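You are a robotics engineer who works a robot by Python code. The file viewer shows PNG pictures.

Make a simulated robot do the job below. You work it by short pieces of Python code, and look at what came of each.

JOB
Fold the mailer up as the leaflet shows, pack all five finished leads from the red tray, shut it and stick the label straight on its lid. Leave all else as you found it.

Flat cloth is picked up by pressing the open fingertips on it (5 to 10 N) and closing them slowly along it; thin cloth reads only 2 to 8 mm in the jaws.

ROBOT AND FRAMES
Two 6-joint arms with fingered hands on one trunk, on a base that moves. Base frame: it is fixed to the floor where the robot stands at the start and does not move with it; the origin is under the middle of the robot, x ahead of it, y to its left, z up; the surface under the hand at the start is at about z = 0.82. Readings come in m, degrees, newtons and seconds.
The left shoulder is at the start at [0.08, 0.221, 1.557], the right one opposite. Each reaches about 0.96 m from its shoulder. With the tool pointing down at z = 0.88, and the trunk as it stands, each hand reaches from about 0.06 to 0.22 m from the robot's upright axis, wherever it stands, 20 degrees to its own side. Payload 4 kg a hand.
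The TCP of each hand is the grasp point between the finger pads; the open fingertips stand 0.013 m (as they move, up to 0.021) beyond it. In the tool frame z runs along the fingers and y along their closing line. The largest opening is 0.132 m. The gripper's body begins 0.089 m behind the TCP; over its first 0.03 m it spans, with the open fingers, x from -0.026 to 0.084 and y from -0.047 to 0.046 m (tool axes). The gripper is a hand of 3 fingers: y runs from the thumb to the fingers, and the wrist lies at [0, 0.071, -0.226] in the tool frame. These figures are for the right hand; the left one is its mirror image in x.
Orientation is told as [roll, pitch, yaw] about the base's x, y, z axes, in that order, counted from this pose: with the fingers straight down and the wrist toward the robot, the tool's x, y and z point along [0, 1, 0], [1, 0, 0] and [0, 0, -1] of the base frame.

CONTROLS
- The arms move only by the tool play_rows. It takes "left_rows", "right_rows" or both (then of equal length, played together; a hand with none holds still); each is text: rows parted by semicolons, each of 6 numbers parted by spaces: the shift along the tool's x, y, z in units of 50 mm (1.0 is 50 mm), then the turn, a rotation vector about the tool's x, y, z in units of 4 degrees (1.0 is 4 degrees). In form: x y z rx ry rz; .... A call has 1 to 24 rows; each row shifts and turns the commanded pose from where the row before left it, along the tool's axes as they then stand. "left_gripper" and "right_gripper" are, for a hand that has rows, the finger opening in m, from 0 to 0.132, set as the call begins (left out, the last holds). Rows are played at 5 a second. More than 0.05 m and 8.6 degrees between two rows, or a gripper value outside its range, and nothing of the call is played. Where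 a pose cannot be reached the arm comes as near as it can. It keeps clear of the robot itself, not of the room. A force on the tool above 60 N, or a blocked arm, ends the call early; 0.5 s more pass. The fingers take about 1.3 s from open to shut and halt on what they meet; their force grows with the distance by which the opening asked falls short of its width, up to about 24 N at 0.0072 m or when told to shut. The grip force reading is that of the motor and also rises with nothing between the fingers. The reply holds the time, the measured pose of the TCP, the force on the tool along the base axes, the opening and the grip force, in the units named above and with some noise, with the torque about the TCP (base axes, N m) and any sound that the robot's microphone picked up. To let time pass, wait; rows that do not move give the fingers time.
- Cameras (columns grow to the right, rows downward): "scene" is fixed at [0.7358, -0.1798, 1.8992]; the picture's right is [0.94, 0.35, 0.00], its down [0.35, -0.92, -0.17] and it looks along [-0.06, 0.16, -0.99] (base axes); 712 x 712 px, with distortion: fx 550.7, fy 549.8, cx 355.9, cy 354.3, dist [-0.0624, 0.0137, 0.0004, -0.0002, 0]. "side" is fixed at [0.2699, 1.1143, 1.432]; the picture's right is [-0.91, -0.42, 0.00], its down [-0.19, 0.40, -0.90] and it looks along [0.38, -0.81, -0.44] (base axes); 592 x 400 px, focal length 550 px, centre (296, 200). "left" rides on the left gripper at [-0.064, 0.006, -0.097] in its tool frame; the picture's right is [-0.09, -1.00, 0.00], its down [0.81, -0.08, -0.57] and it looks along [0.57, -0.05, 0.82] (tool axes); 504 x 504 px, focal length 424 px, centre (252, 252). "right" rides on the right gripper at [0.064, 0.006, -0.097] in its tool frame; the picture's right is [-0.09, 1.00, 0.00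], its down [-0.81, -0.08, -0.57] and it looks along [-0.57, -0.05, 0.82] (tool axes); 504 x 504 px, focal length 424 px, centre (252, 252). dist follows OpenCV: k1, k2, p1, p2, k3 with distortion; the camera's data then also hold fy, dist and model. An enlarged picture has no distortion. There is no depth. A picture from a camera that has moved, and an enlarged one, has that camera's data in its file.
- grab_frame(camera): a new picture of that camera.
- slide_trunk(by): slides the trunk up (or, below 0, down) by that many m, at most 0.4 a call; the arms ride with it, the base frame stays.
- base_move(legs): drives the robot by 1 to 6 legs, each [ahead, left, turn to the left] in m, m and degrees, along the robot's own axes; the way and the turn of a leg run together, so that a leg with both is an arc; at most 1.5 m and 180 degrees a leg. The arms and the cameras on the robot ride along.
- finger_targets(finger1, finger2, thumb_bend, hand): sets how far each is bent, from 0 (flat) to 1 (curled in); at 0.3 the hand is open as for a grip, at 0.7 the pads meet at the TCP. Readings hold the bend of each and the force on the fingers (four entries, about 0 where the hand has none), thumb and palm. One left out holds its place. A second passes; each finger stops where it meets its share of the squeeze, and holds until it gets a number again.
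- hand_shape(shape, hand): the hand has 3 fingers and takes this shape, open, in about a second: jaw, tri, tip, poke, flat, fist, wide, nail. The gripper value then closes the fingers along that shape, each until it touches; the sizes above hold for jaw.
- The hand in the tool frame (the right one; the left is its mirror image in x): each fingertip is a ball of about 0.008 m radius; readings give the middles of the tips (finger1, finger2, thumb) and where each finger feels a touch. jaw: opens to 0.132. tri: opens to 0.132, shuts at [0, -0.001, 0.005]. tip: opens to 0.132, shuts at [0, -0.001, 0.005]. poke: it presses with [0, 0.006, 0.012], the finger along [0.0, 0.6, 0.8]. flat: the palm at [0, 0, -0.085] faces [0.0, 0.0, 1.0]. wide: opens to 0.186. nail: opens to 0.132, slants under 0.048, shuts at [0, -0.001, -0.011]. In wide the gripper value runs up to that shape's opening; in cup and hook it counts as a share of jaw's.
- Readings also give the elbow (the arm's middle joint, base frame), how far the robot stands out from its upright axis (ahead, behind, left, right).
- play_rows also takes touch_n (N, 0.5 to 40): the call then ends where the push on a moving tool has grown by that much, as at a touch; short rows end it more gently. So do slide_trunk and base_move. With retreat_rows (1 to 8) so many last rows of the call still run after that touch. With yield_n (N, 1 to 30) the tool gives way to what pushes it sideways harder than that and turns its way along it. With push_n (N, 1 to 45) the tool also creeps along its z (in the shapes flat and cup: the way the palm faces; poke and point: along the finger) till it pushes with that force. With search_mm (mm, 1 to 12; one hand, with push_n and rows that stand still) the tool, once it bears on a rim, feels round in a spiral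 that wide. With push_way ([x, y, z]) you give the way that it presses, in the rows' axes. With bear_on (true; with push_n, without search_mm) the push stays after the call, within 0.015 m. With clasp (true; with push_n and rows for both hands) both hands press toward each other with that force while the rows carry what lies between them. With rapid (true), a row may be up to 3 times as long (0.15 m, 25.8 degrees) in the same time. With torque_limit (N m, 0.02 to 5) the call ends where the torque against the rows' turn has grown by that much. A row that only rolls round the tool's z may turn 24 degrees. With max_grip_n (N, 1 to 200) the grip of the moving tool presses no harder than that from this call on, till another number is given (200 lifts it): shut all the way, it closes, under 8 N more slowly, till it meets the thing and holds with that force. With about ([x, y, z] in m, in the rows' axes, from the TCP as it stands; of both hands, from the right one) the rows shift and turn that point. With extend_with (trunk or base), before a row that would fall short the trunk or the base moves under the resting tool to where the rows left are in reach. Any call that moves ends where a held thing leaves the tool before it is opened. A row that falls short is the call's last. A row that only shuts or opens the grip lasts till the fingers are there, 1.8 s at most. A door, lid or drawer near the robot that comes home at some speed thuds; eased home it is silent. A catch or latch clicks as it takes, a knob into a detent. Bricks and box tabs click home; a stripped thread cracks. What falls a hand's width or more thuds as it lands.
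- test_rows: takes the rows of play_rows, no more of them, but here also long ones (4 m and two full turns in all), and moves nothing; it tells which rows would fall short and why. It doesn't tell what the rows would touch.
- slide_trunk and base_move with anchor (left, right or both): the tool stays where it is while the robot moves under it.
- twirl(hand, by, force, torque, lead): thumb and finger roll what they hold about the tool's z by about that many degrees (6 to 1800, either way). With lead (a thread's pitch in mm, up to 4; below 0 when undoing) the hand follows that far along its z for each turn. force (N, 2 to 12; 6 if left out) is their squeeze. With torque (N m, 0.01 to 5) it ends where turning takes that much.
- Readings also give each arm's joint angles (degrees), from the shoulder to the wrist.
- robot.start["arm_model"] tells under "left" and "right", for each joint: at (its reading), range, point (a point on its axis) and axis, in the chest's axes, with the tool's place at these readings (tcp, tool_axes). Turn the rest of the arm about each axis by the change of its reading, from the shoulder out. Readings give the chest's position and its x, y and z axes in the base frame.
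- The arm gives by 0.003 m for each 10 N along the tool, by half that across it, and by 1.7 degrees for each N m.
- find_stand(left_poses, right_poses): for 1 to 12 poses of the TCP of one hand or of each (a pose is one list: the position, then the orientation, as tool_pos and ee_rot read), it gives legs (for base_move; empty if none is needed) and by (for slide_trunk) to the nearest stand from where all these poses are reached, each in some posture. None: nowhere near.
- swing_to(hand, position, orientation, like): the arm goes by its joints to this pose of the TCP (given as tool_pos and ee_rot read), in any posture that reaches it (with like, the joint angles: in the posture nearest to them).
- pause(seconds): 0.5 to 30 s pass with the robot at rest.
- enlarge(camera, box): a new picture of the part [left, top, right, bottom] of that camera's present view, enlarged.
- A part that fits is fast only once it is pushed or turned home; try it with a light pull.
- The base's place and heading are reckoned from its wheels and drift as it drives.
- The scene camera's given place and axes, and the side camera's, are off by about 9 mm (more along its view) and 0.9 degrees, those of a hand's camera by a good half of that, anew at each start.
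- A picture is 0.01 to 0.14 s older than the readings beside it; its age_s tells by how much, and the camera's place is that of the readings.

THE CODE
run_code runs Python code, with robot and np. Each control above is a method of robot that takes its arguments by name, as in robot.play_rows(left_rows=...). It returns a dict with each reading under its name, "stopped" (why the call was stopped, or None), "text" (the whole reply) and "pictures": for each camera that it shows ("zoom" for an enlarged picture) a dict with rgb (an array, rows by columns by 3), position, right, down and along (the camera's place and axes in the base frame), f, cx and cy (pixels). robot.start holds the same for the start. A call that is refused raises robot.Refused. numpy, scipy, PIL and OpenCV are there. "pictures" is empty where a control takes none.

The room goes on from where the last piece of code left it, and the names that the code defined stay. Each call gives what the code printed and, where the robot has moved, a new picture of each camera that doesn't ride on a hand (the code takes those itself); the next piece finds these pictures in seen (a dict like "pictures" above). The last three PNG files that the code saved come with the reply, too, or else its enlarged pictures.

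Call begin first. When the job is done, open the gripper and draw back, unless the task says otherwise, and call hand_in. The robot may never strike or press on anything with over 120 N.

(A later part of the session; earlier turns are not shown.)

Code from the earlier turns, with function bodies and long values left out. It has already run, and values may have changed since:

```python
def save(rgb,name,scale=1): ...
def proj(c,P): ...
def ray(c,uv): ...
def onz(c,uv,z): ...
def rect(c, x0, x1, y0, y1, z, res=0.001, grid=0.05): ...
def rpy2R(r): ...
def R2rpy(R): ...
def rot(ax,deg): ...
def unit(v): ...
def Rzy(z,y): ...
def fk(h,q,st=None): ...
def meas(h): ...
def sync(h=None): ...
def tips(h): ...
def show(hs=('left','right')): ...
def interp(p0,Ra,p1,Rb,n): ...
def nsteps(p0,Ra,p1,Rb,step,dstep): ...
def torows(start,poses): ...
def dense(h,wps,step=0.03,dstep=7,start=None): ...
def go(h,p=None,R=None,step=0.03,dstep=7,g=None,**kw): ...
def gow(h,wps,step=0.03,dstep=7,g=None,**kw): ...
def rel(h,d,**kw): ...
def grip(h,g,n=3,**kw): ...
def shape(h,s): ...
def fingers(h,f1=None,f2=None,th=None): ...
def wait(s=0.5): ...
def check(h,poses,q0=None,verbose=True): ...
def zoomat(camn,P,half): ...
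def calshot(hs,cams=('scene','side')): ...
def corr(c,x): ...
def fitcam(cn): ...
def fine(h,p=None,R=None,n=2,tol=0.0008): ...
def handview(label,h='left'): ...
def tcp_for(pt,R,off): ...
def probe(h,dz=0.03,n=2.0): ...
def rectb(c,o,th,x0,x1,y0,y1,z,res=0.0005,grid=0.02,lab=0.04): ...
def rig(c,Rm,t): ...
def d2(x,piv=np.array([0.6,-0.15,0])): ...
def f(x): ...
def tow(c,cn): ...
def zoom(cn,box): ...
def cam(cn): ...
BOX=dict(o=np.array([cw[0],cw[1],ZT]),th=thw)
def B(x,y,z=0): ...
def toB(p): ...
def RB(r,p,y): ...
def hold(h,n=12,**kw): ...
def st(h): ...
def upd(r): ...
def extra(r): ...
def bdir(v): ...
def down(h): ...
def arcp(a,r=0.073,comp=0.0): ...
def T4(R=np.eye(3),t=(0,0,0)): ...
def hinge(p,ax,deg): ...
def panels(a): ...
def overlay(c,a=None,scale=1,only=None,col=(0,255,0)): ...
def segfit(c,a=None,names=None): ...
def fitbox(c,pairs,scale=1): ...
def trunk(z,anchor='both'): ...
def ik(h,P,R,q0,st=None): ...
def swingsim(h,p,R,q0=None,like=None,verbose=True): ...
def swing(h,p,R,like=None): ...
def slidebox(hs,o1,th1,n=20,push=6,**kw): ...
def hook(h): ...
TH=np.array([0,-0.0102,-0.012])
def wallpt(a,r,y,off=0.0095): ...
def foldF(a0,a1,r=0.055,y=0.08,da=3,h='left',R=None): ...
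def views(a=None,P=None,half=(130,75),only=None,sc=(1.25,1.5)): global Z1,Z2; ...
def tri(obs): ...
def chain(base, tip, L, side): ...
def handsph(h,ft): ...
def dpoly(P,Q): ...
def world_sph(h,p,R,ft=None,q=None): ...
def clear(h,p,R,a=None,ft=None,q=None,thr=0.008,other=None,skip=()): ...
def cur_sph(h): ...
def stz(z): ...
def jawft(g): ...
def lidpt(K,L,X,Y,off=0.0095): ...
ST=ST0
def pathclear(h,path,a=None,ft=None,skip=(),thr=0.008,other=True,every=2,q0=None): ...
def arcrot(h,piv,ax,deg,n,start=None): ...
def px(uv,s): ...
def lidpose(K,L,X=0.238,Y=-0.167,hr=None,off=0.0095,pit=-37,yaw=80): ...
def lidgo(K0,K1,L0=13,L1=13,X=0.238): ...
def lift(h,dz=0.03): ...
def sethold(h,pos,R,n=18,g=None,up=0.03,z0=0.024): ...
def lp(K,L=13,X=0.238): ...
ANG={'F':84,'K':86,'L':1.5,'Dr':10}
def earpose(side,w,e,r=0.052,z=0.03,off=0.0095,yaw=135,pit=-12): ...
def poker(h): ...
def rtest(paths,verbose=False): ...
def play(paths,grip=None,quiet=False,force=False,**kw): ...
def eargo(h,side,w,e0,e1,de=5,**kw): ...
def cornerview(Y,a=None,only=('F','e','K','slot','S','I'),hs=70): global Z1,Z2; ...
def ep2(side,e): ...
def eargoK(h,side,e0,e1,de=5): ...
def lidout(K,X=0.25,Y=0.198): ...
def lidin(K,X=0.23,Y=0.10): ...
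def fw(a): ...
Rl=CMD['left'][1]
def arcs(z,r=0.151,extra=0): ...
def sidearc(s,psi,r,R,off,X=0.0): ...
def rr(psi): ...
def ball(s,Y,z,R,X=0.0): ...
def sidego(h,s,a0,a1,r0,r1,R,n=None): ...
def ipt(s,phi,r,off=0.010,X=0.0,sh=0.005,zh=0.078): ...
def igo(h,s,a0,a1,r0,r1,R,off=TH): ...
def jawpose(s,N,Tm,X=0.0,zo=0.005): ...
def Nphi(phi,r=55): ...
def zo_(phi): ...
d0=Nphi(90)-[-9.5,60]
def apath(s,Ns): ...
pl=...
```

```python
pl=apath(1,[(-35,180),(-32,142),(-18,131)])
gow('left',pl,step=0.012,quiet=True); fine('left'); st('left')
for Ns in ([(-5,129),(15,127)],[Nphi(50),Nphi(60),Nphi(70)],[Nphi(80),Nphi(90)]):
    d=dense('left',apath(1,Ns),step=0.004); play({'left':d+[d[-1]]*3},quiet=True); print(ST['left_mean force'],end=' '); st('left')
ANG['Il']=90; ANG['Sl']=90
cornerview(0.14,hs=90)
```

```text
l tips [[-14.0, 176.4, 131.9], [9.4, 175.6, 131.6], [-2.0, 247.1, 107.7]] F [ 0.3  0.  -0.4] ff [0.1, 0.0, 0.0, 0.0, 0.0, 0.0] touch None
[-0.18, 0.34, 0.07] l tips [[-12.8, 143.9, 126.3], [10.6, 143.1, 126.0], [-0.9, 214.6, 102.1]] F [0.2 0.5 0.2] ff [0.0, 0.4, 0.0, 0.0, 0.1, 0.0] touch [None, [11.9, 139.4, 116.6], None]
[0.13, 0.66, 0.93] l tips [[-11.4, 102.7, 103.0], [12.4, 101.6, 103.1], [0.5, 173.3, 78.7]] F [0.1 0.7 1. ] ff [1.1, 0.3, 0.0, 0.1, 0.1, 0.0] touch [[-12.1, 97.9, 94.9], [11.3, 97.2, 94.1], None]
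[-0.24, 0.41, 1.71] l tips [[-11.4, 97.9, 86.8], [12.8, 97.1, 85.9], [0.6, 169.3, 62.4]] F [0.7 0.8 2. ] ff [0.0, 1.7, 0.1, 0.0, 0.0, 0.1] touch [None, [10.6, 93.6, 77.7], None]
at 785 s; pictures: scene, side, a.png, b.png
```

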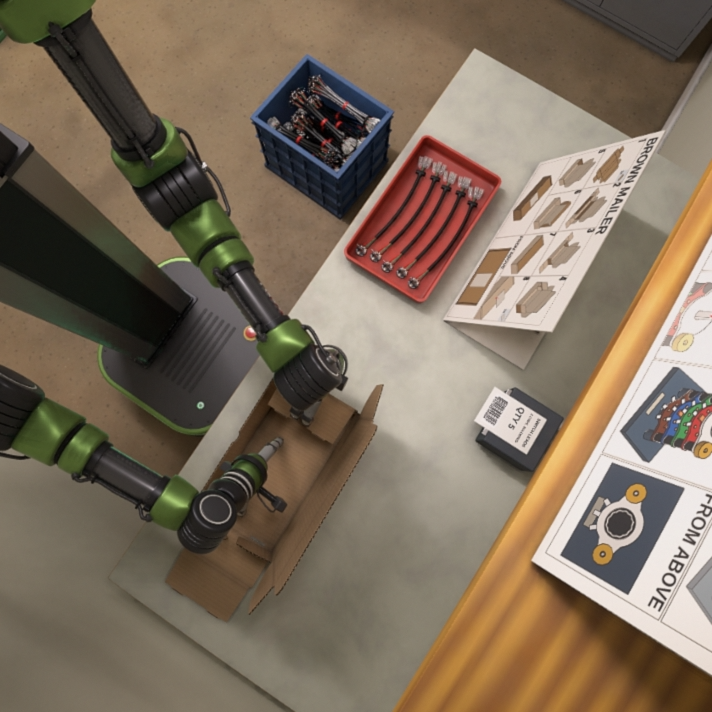

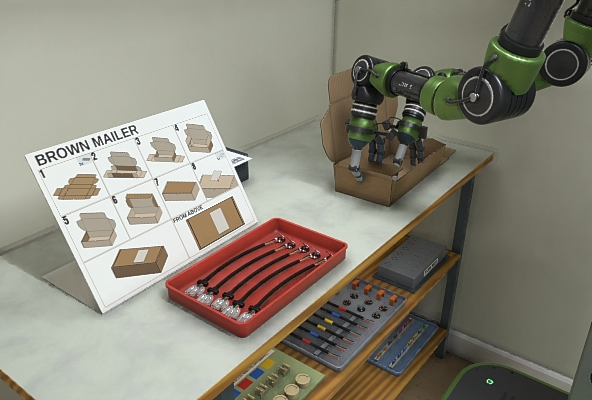

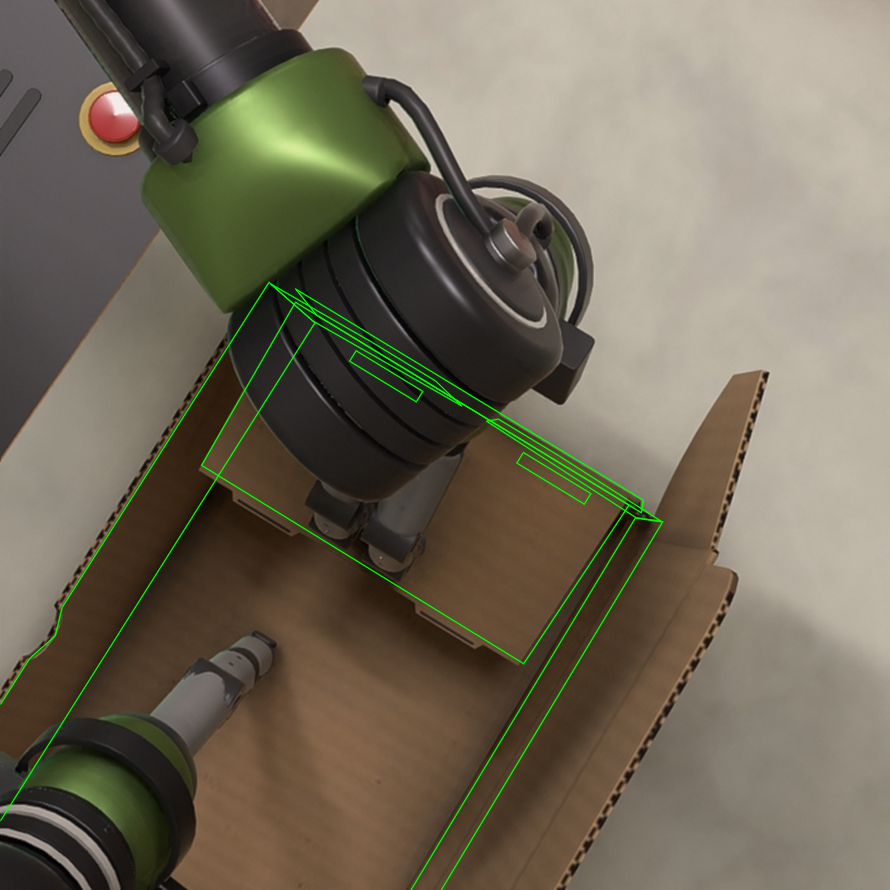

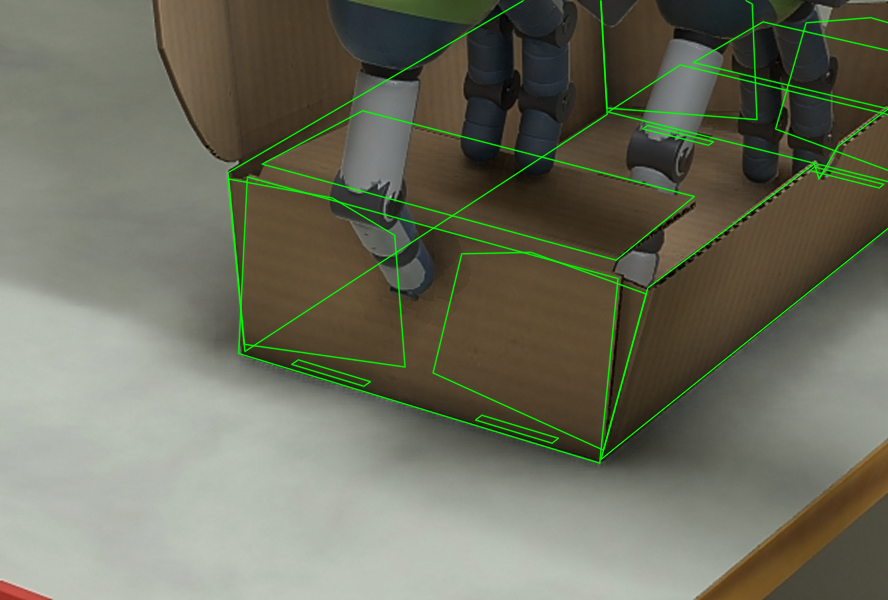

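```python
def rollstep(h,s,p0,p1,r=55,ts=-9.5,X=0.0):
    n=max(2,int(np.ceil(abs(p1-p0)/4)))
    js=[jawpose(s,Nphi(p,r),[ts,zo_(p)],X) for p in np.linspace(p0,p1,n+1)[1:]]
    pl=[j[:2] for j in js]; g=js[-1][2]
    r_=play({h:pl+[pl[-1]]*3},grip={h:g},quiet=True); print(p1,round(g*1000,1),ST[h+'_finger_gap'],ST[h+'_mean force'],extra(r_),end=' '); st(h)
for a,b in ((90,110),(110,124),(124,136),(136,147)):
    rollstep('left',1,a,b)
ANG['Il']=147
cornerview(0.14,hs=70)
save(cam('left')['rgb'],'c.png',1.5)
```

```text
110 54.8 0.0554 [-0.47, -0.49, 1.61]  l tips [[-12.7, 95.6, 66.6], [12.3, 96.1, 66.7], [0.0, 168.2, 57.0]] F [ 0.8 -1.2  2.2] ff [0.6, 1.1, 0.0, 0.1, 0.0, 0.1] touch [[-14.8, 94.7, 57.9], [9.0, 94.4, 58.1], None]
124 50.1 0.0485 [-0.32, 0.2, 3.83]  l tips [[-13.1, 101.7, 55.3], [11.8, 102.6, 56.1], [-0.8, 166.4, 51.3]] F [-0.5 -0.8  3.2] ff [1.3, 1.2, 0.1, 0.0, 0.0, 0.0] touch [[-13.9, 103.9, 48.6], [9.3, 104.4, 48.8], None]
136 44.1 0.0458 [-0.12, -0.5, 8.11]  l tips [[-12.8, 104.8, 46.6], [10.6, 105.3, 46.3], [-0.6, 166.0, 45.8]] F [ 0.2 -1.3  6.7] ff [3.0, 2.5, 0.0, 0.0, 0.2, 0.1] touch [[-14.1, 108.4, 39.8], [9.0, 107.4, 40.7], None]
147 36.9 0.0438 [-2.66, -4.39, 15.13]  l tips [[-13.2, 108.7, 43.2], [11.5, 107.8, 41.7], [-0.2, 165.7, 42.6]] F [-1.5 -3.7 15.2] ff [6.3, 8.0, 0.0, 0.1, 2.0, 0.0] touch [[-13.9, 110.0, 34.7], [9.1, 109.4, 34.2], [-0.2, 157.9, 42.8]]
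at 791 s; pictures: scene, side, a.png, b.png, c.png
```

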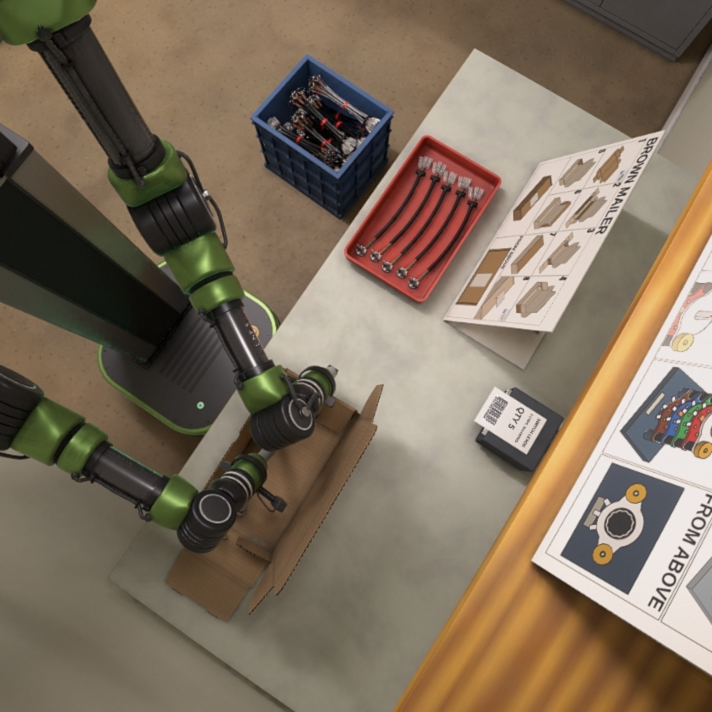

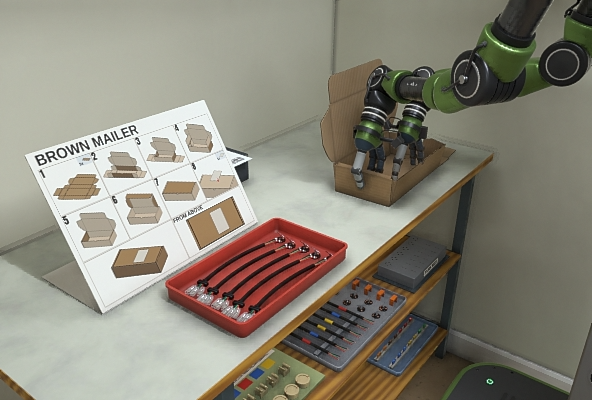

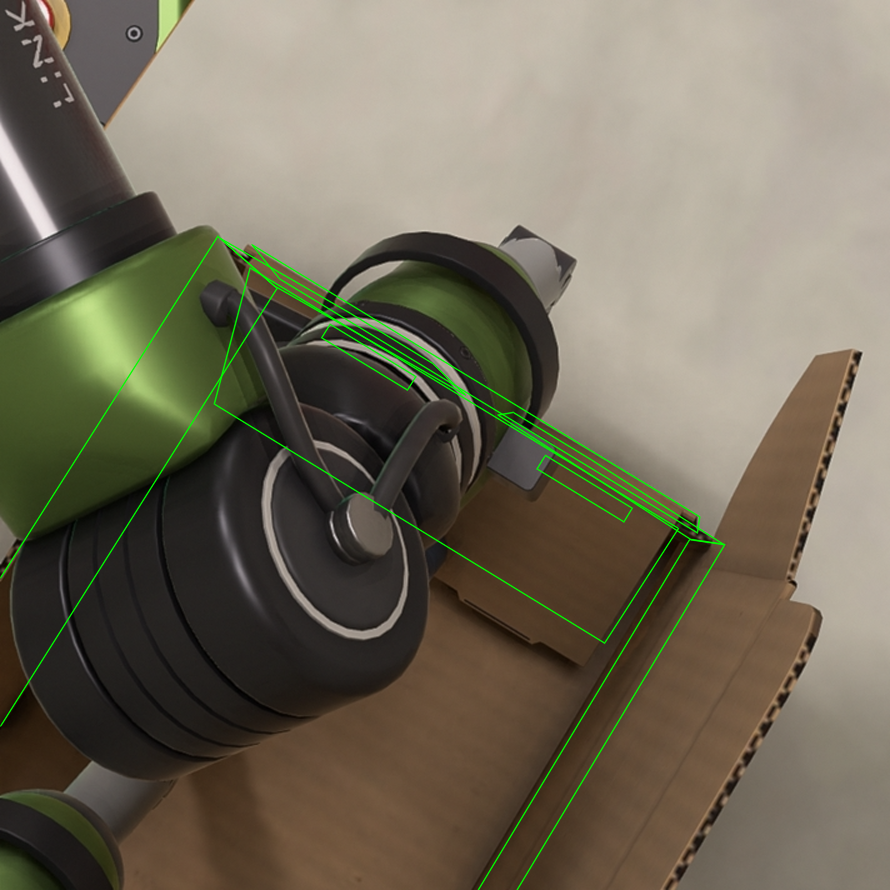

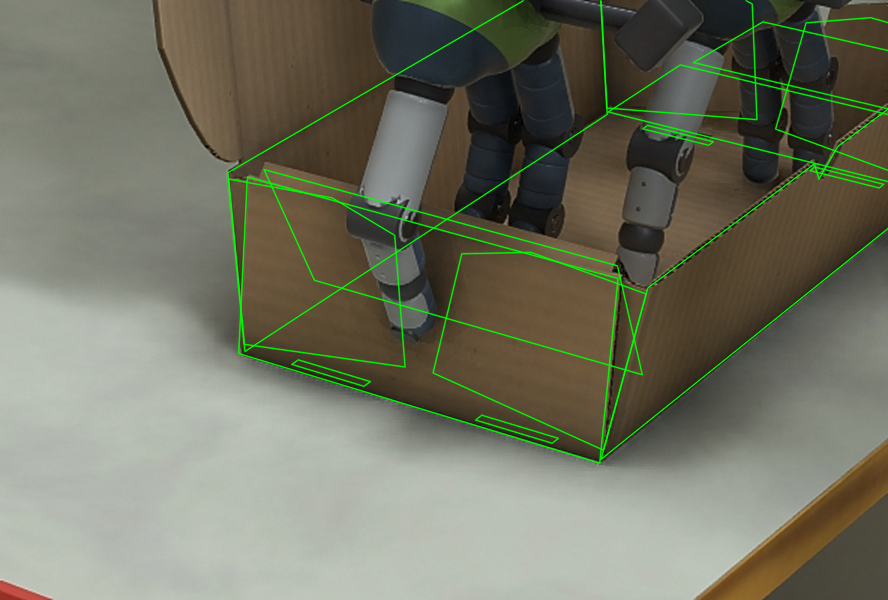

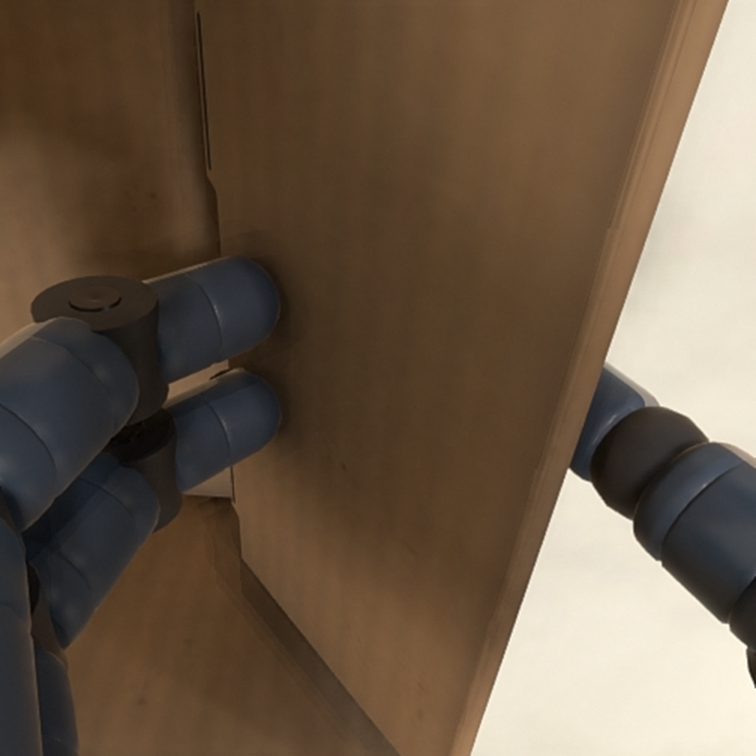

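```python
ANG['Il']=136
c=cam('left')
save(overlay(c,ANG,1.7,('F','e','K','slot','S','I')),'a.png')
z=zoom('left',[60,200,260,400]); save(z['rgb'],'b.png',1.6)
z=zoom('left',[200,304,400,504]); save(z['rgb'],'c.png',1.6)
st('left');st('right')
```

```text
l tips [[-13.2, 108.7, 43.2], [11.5, 107.8, 41.7], [-0.2, 165.7, 42.6]] F [-1.5 -3.7 15.2] ff [6.3, 8.0, 0.0, 0.1, 2.0, 0.0] touch [[-13.9, 110.0, 34.7], [9.1, 109.4, 34.2], [-0.2, 157.9, 42.8]]
r tips [[-12.2, -121.7, 9.8], [-35.0, -122.0, 9.6], [-24.5, 27.7, 9.5]] F [ 0.8  4.  30.2] ff [4.4, 14.6, 0.0, 0.0, 12.1, 0.0] touch [[-12.7, -122.8, 4.0], [-37.1, -125.7, 2.7], [-23.5, 27.2, 3.5]]
at 791 s; pictures: a.png, b.png, c.png
```

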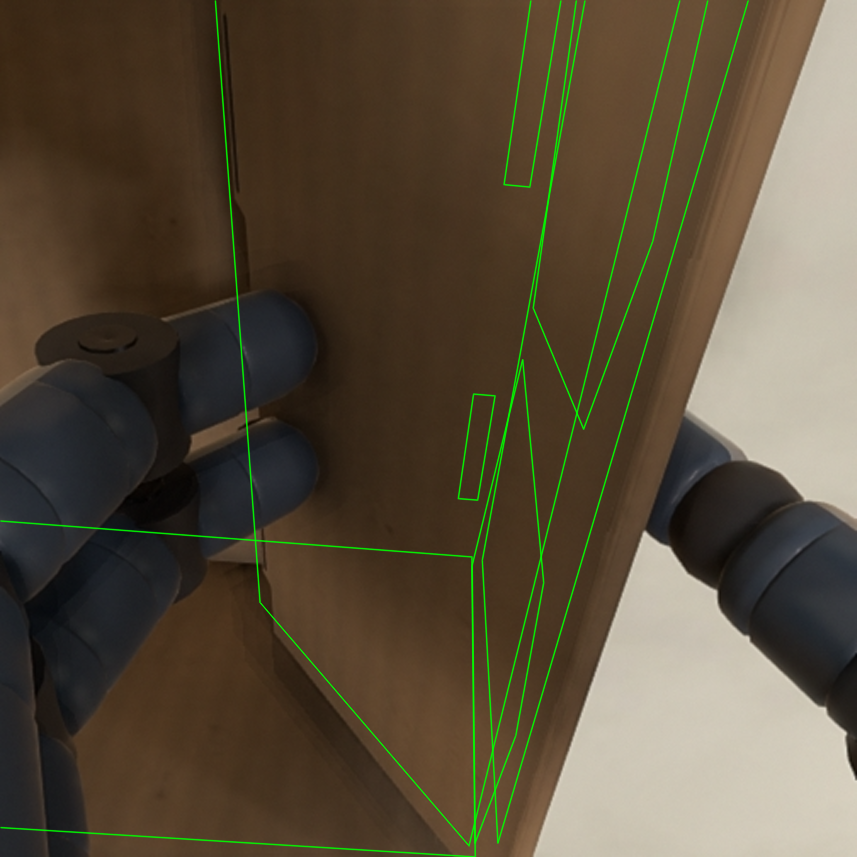

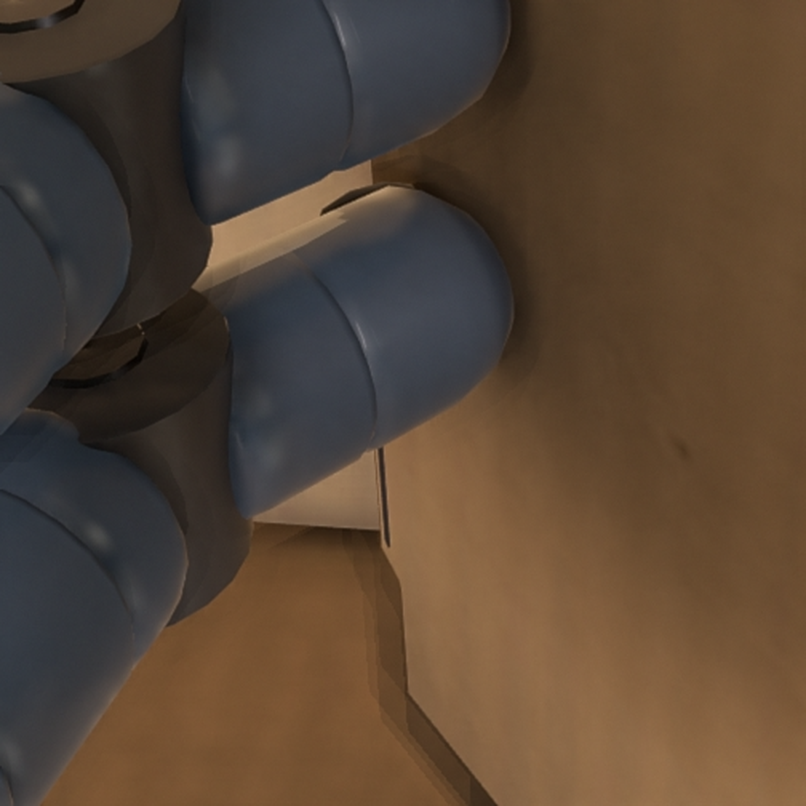

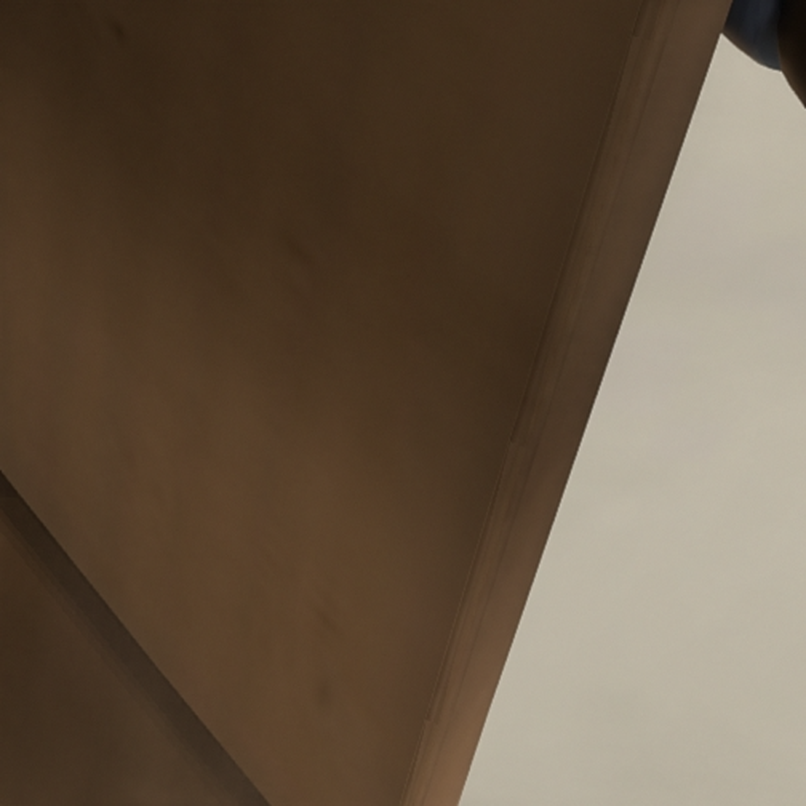

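```python
rollstep('left',1,147,134)
rollstep('left',1,134,124)
lift('right',0.03); st('right'); st('left')
go('right',B(-0.03,-0.06,0.14),RB(0,0,-90),step=0.015,quiet=True); wait(0.5)
c=cam('right'); save(overlay(c,ANG,1.5,('F','e','K','slot')),'c.png')
cornerview(-0.14,hs=90)
```

```text
134 45.2 0.0447 [0.23, -0.61, 1.4]  l tips [[-14.2, 104.7, 44.4], [9.7, 105.5, 44.6], [-1.9, 168.4, 42.7]] F [ 0.7 -0.4  1.9] ff [0.7, 0.5, 0.0, 0.1, 0.0, 0.0] touch [[-14.2, 110.7, 39.6], [9.5, 111.3, 39.2], None]
124 50.1 0.0507 [-0.25, -0.25, 0.44]  l tips [[-13.7, 100.8, 51.9], [10.0, 100.4, 51.6], [-1.6, 168.6, 49.1]] F [0.3 0.4 0.7] ff [0.6, 0.2, 0.0, 0.1, 0.3, 0.0] touch [[-13.4, 105.0, 45.5], None, None]
r tips [[-15.3, -124.1, 37.2], [-39.2, -123.0, 37.2], [-27.0, 25.2, 39.5]] F [0.5 0.3 0.5] ff [0.1, 0.0, 0.0, 0.1, 0.1, 0.1] touch None
l tips [[-13.9, 99.6, 52.3], [11.0, 100.0, 52.2], [-2.0, 166.7, 49.3]] F [-0.   0.2  0.1] ff [0.5, 0.3, 0.1, 0.1, 0.8, 0.0] touch [[-13.6, 104.1, 46.0], [9.7, 104.8, 46.9], [-1.2, 158.7, 49.9]]
at 801 s; pictures: scene, side, c.png, a.png, b.png
```

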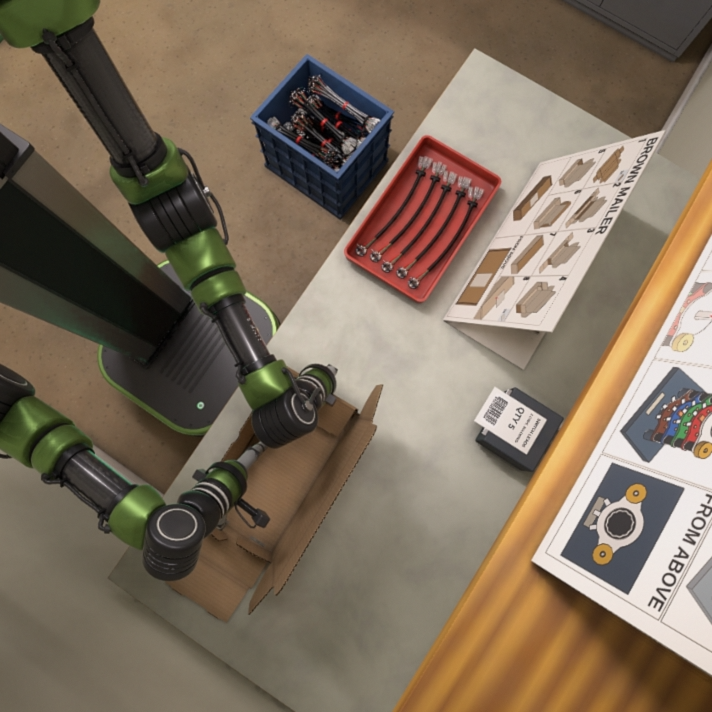

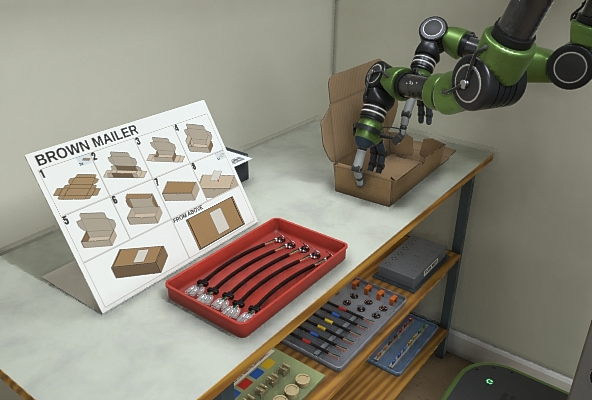

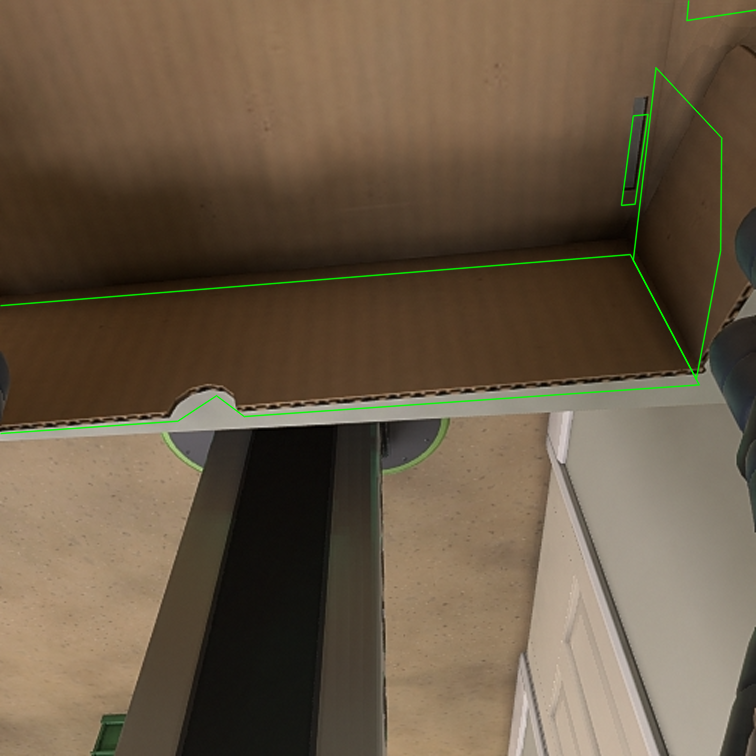

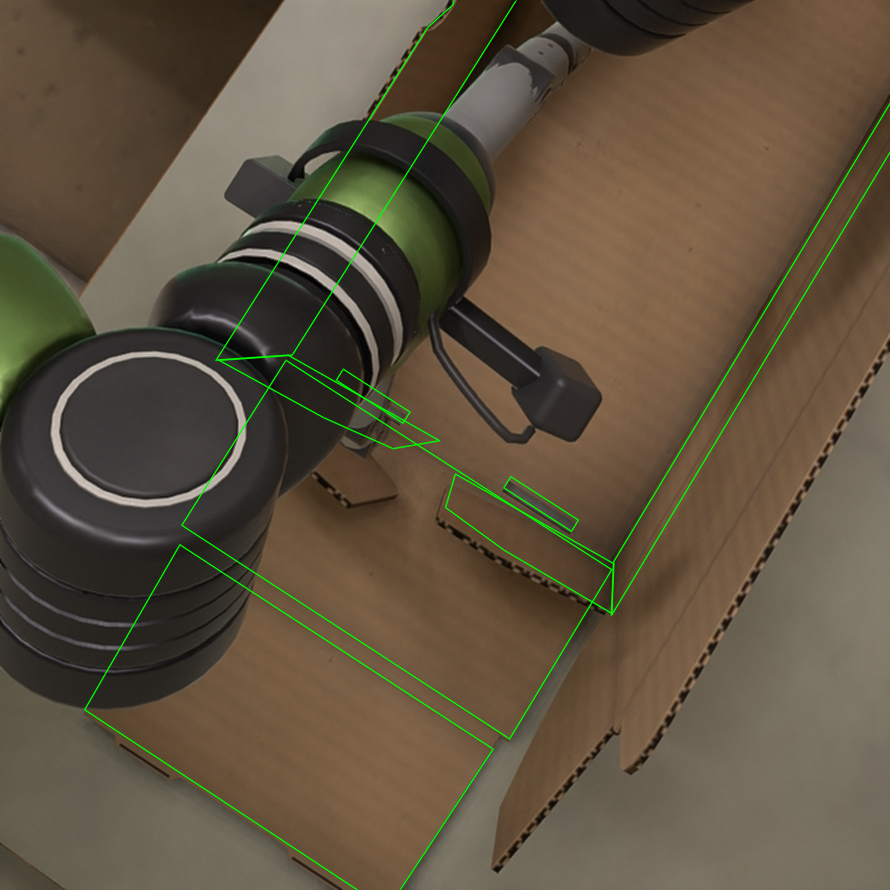

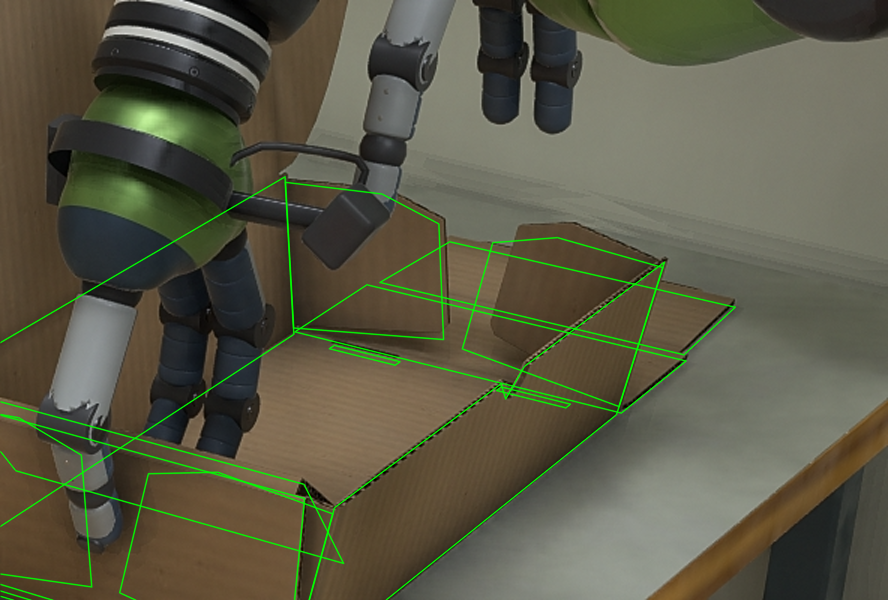

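```python
BOX['o']=B(0,-0.0015,0)
ANG.update(eFr=73,eKr=86,Il=126)
cornerview(-0.16,hs=55)
for p in panels(ANG):
    if isinstance(p,str) and p.startswith('eFr'): print(p,(toB(panels(ANG)[p])*1000).round(1))
```

```text
eFr [[-583.2  -45.1 -813.5]
 [-516.   -68.5 -802.8]
 [-524.1  -68.2 -751.9]
 [-550.2  -59.7 -743.9]
 [-593.6  -44.7 -747.9]]
at 801 s; pictures: a.png, b.png
```

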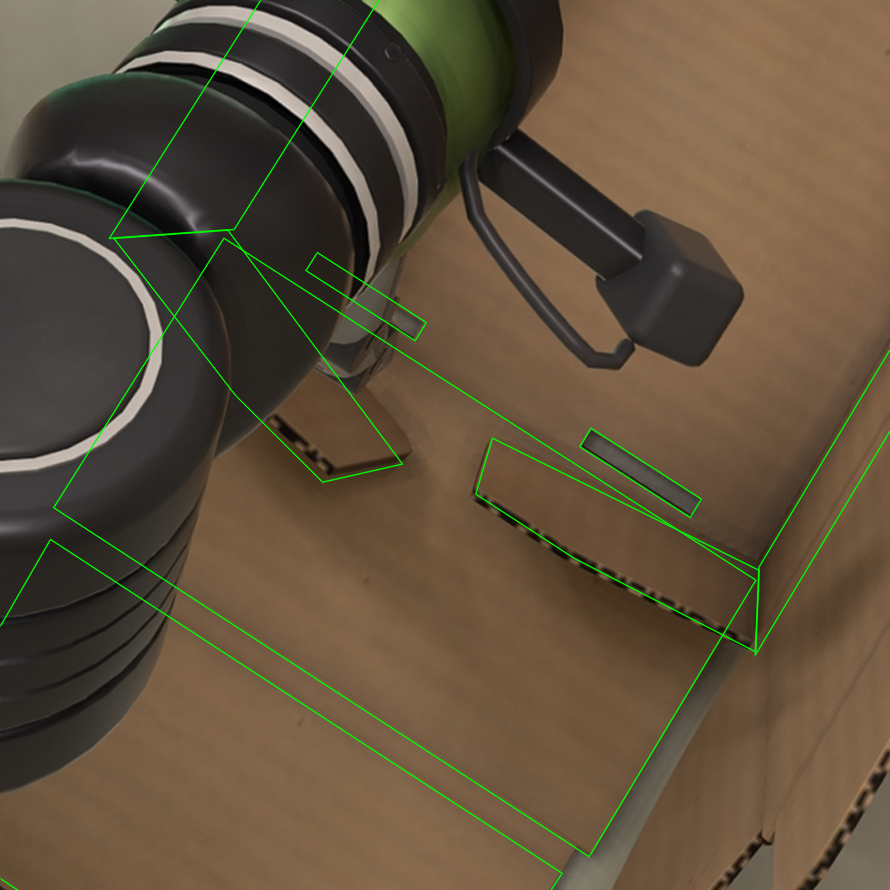

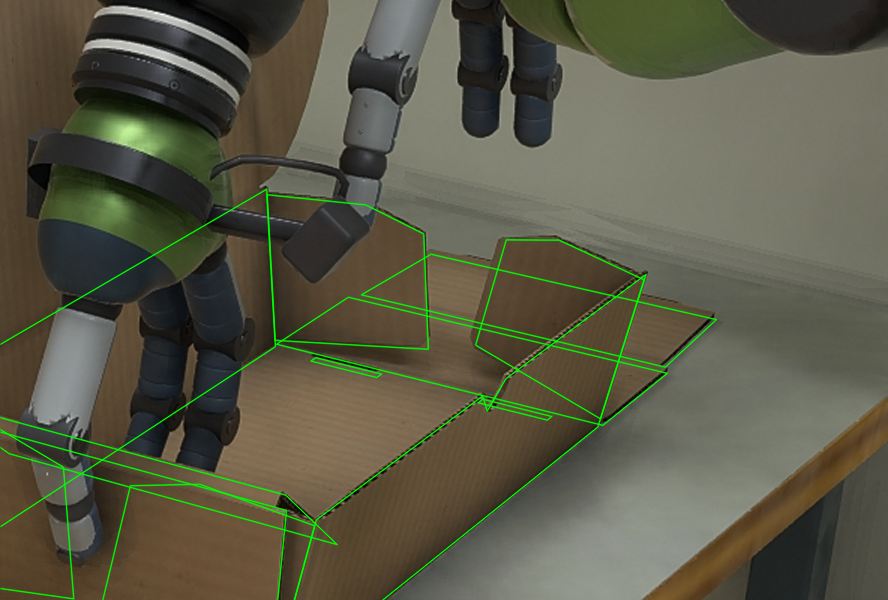

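```python
ANG.update(eFr=75)
def earframe(key,a=None):
    P=np.array(panels(a or ANG)[key]); v=P[4]-P[0]; v/=np.linalg.norm(v); u=P[1]-P[0]; u-=v*(u@v); u/=np.linalg.norm(u)
    n=np.cross(u,v); n*=np.sign(n[1]*P[0][1]); return P[0],u,v,n
def earpinch(key,d,hh,lean=0.0,a=None,thumb_in=True):
    P0,u,v,n=earframe(key,a); pt=P0+d*u+hh*v
    z=-(np.cos(np.radians(lean))*v+np.sin(np.radians(lean))*u); y=n if thumb_in else -n; x=np.cross(y,z)
    R=rot([0,0,1],BOX['th'])@np.array([x,y,z]).T
    return tcp_for(B(*pt),R,[0,0,0.005]),R
p,R=earpinch('eFr',0.040,0.050); print(toB(p),R2rpy(R))
pl=[(p+[0,0,0.08],R),(p,R)]
p2,R2=earpinch('eFr',0.040,0.050,a={**ANG,'F':93})
check('right',pl+[(p2,R2)])
pathclear('right',dense('right',pl+[(p2,R2)]),ANG,jawft(0.04),skip=('eFr',))
gow('right',pl[:1],g=0.04,quiet=True); fine('right'); go('right',p,R,step=0.01,touch_n=3,quiet=True); fine('right',p,R); st('right')
cornerview(-0.16,hs=70)
```

```text
[-0.0476 -0.1654  0.0668] [   8.6981    2.3204 -102.8235]
check right err 0.0 qend [ 14.   4.   0.  82.  39. -91.  89.] qmin [ 14.  -5.   0.  82.  39. -95.  80.] qmax [ 17.   4.   0. 106.  43. -85.  89.]
path right err 0 qmin [  4.  -5.   0.  82.  39. -98.  80.] qmax [ 17.   4.   0. 105.  43. -85.  94.] {}
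r tips [[-41.3, -195.1, 62.6], [-63.9, -188.5, 59.6], [-38.9, -136.9, 65.6]] F [-0.4 -0.8 -0.4] ff [0.0, 0.0, 0.0, 0.0, 0.0, 0.0] touch None
at 810 s; pictures: scene, side, a.png, b.png
```

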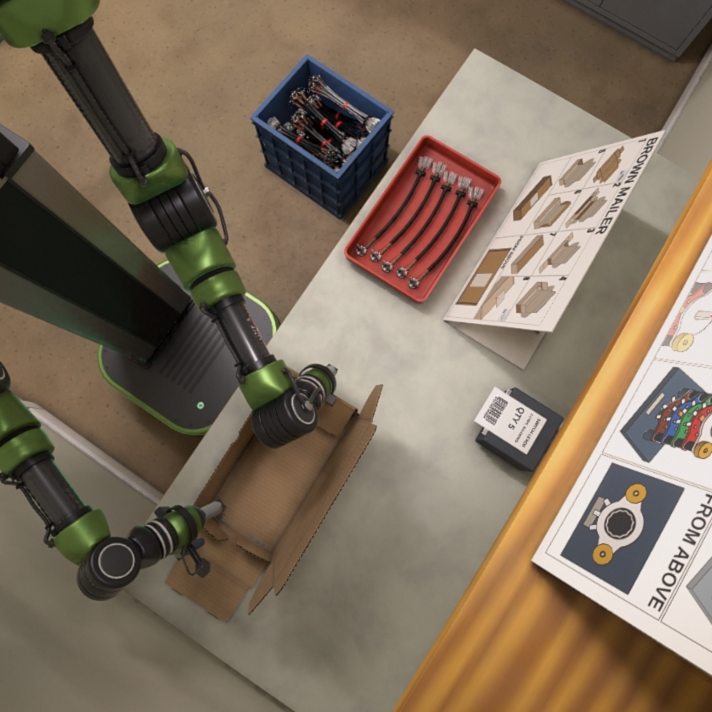

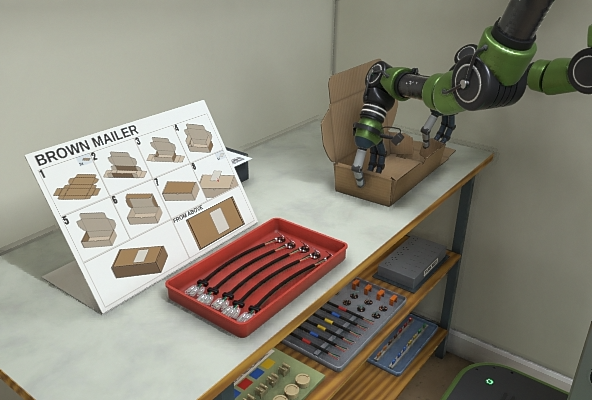

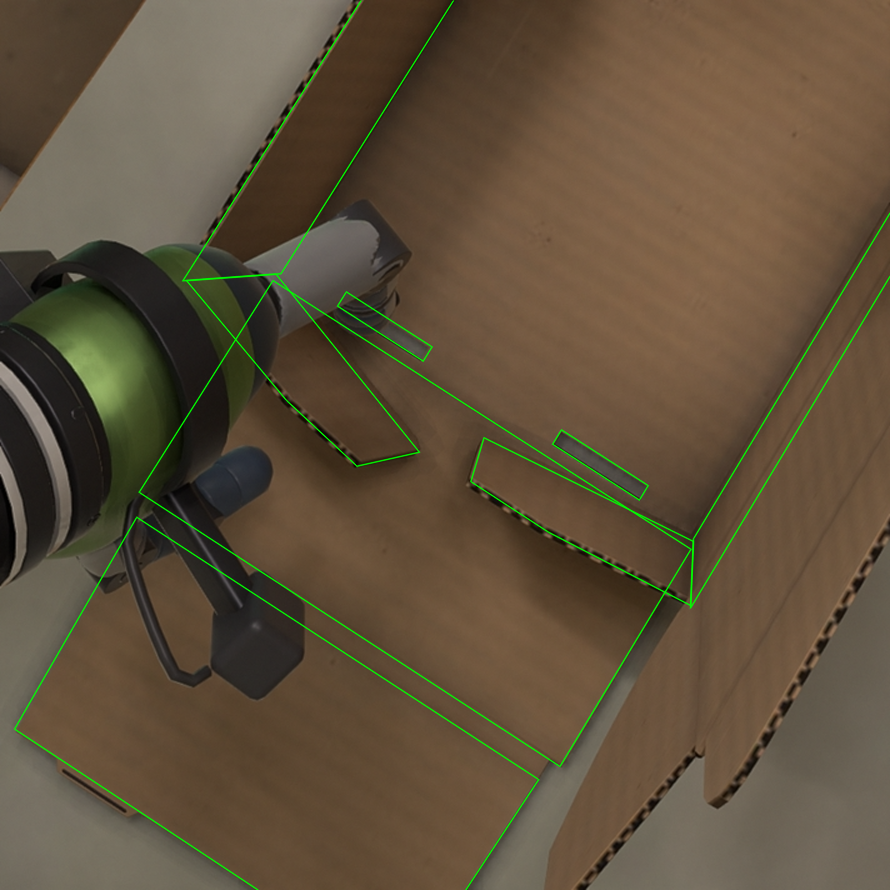

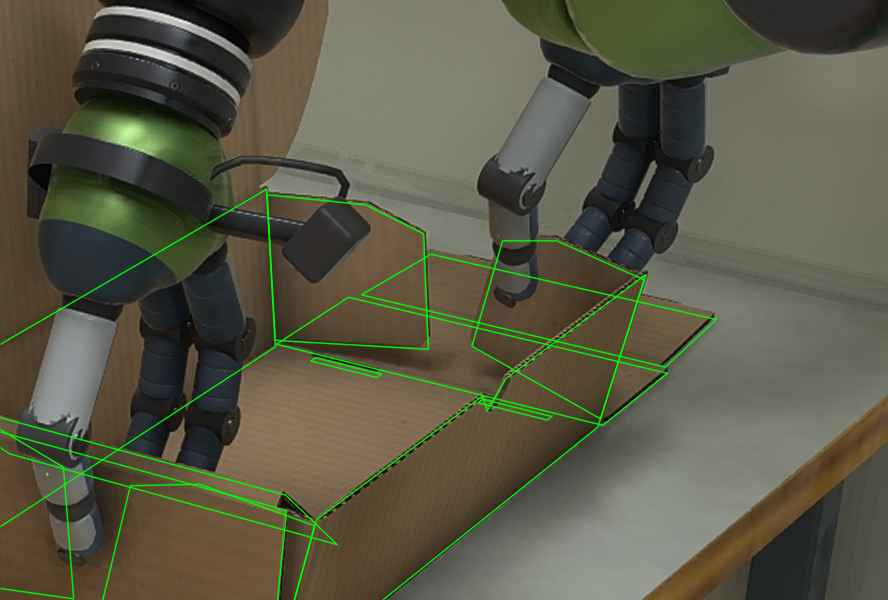

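```python
grip('right',0.0,6,max_grip_n=16,quiet=True); st('right'); print(ST['right_finger_gap'])
for F0,F1 in ((81,87),(87,92),(92,95)):
    pl=[earpinch('eFr',0.040,0.050,a={**ANG,'F':F}) for F in np.linspace(F0,F1,4)[1:]]
    play({'right':pl+[pl[-1]]*3},quiet=True); print(F1,ST['right_mean force'],ST['right_moment'],end=' '); st('right')
st('left')
ANG['F']=92
cornerview(-0.16,hs=70)
```

```text
r tips [[-36.5, -174.9, 64.2], [-59.0, -169.6, 60.4], [-42.8, -157.9, 64.0]] F [0.2 1.2 0. ] ff [7.5, 7.9, 0.0, 0.1, 15.1, 0.0] touch [[-35.5, -169.3, 63.6], [-57.1, -163.3, 60.4], [-46.4, -163.7, 64.2]]
0.0002
87 [0.92, -0.11, 1.42] [-0.05, -0.05, 0.01] r tips [[-30.8, -175.4, 59.4], [-53.7, -170.1, 58.0], [-37.2, -158.4, 60.0]] F [ 0.9 -0.4  1.8] ff [8.3, 8.3, 0.1, 0.0, 16.4, 0.1] touch [[-30.2, -170.1, 60.1], [-53.3, -165.6, 58.2], [-40.3, -163.8, 61.0]]
92 [1.15, -0.47, 2.57] [-0.04, -0.08, 0.04] r tips [[-28.4, -174.9, 56.5], [-51.3, -169.6, 57.1], [-34.7, -157.9, 57.6]] F [ 0.9 -1.5  2.6] ff [8.6, 8.4, 0.1, 0.0, 16.5, 0.0] touch [[-27.4, -169.8, 55.5], [-50.0, -164.7, 56.8], [-38.5, -164.0, 58.5]]
95 [0.8, -1.11, 1.94] [-0.07, -0.08, 0.03] r tips [[-25.5, -174.8, 54.2], [-48.3, -169.6, 56.1], [-31.8, -157.8, 55.7]] F [ 0.5 -0.4  1.5] ff [7.9, 8.2, 0.1, 0.0, 15.5, 0.0] touch [[-24.9, -168.5, 52.9], [-47.0, -164.5, 56.0], [-34.6, -163.4, 55.8]]
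l tips [[-13.9, 101.7, 52.5], [10.9, 101.4, 52.3], [-1.5, 167.5, 48.0]] F [ 0.2 -0.6  0.9] ff [0.6, 0.2, 0.0, 0.1, 0.9, 0.0] touch [[-13.8, 105.8, 46.0], None, [-1.4, 159.9, 48.1]]
at 817 s; pictures: scene, side, a.png, b.png
```

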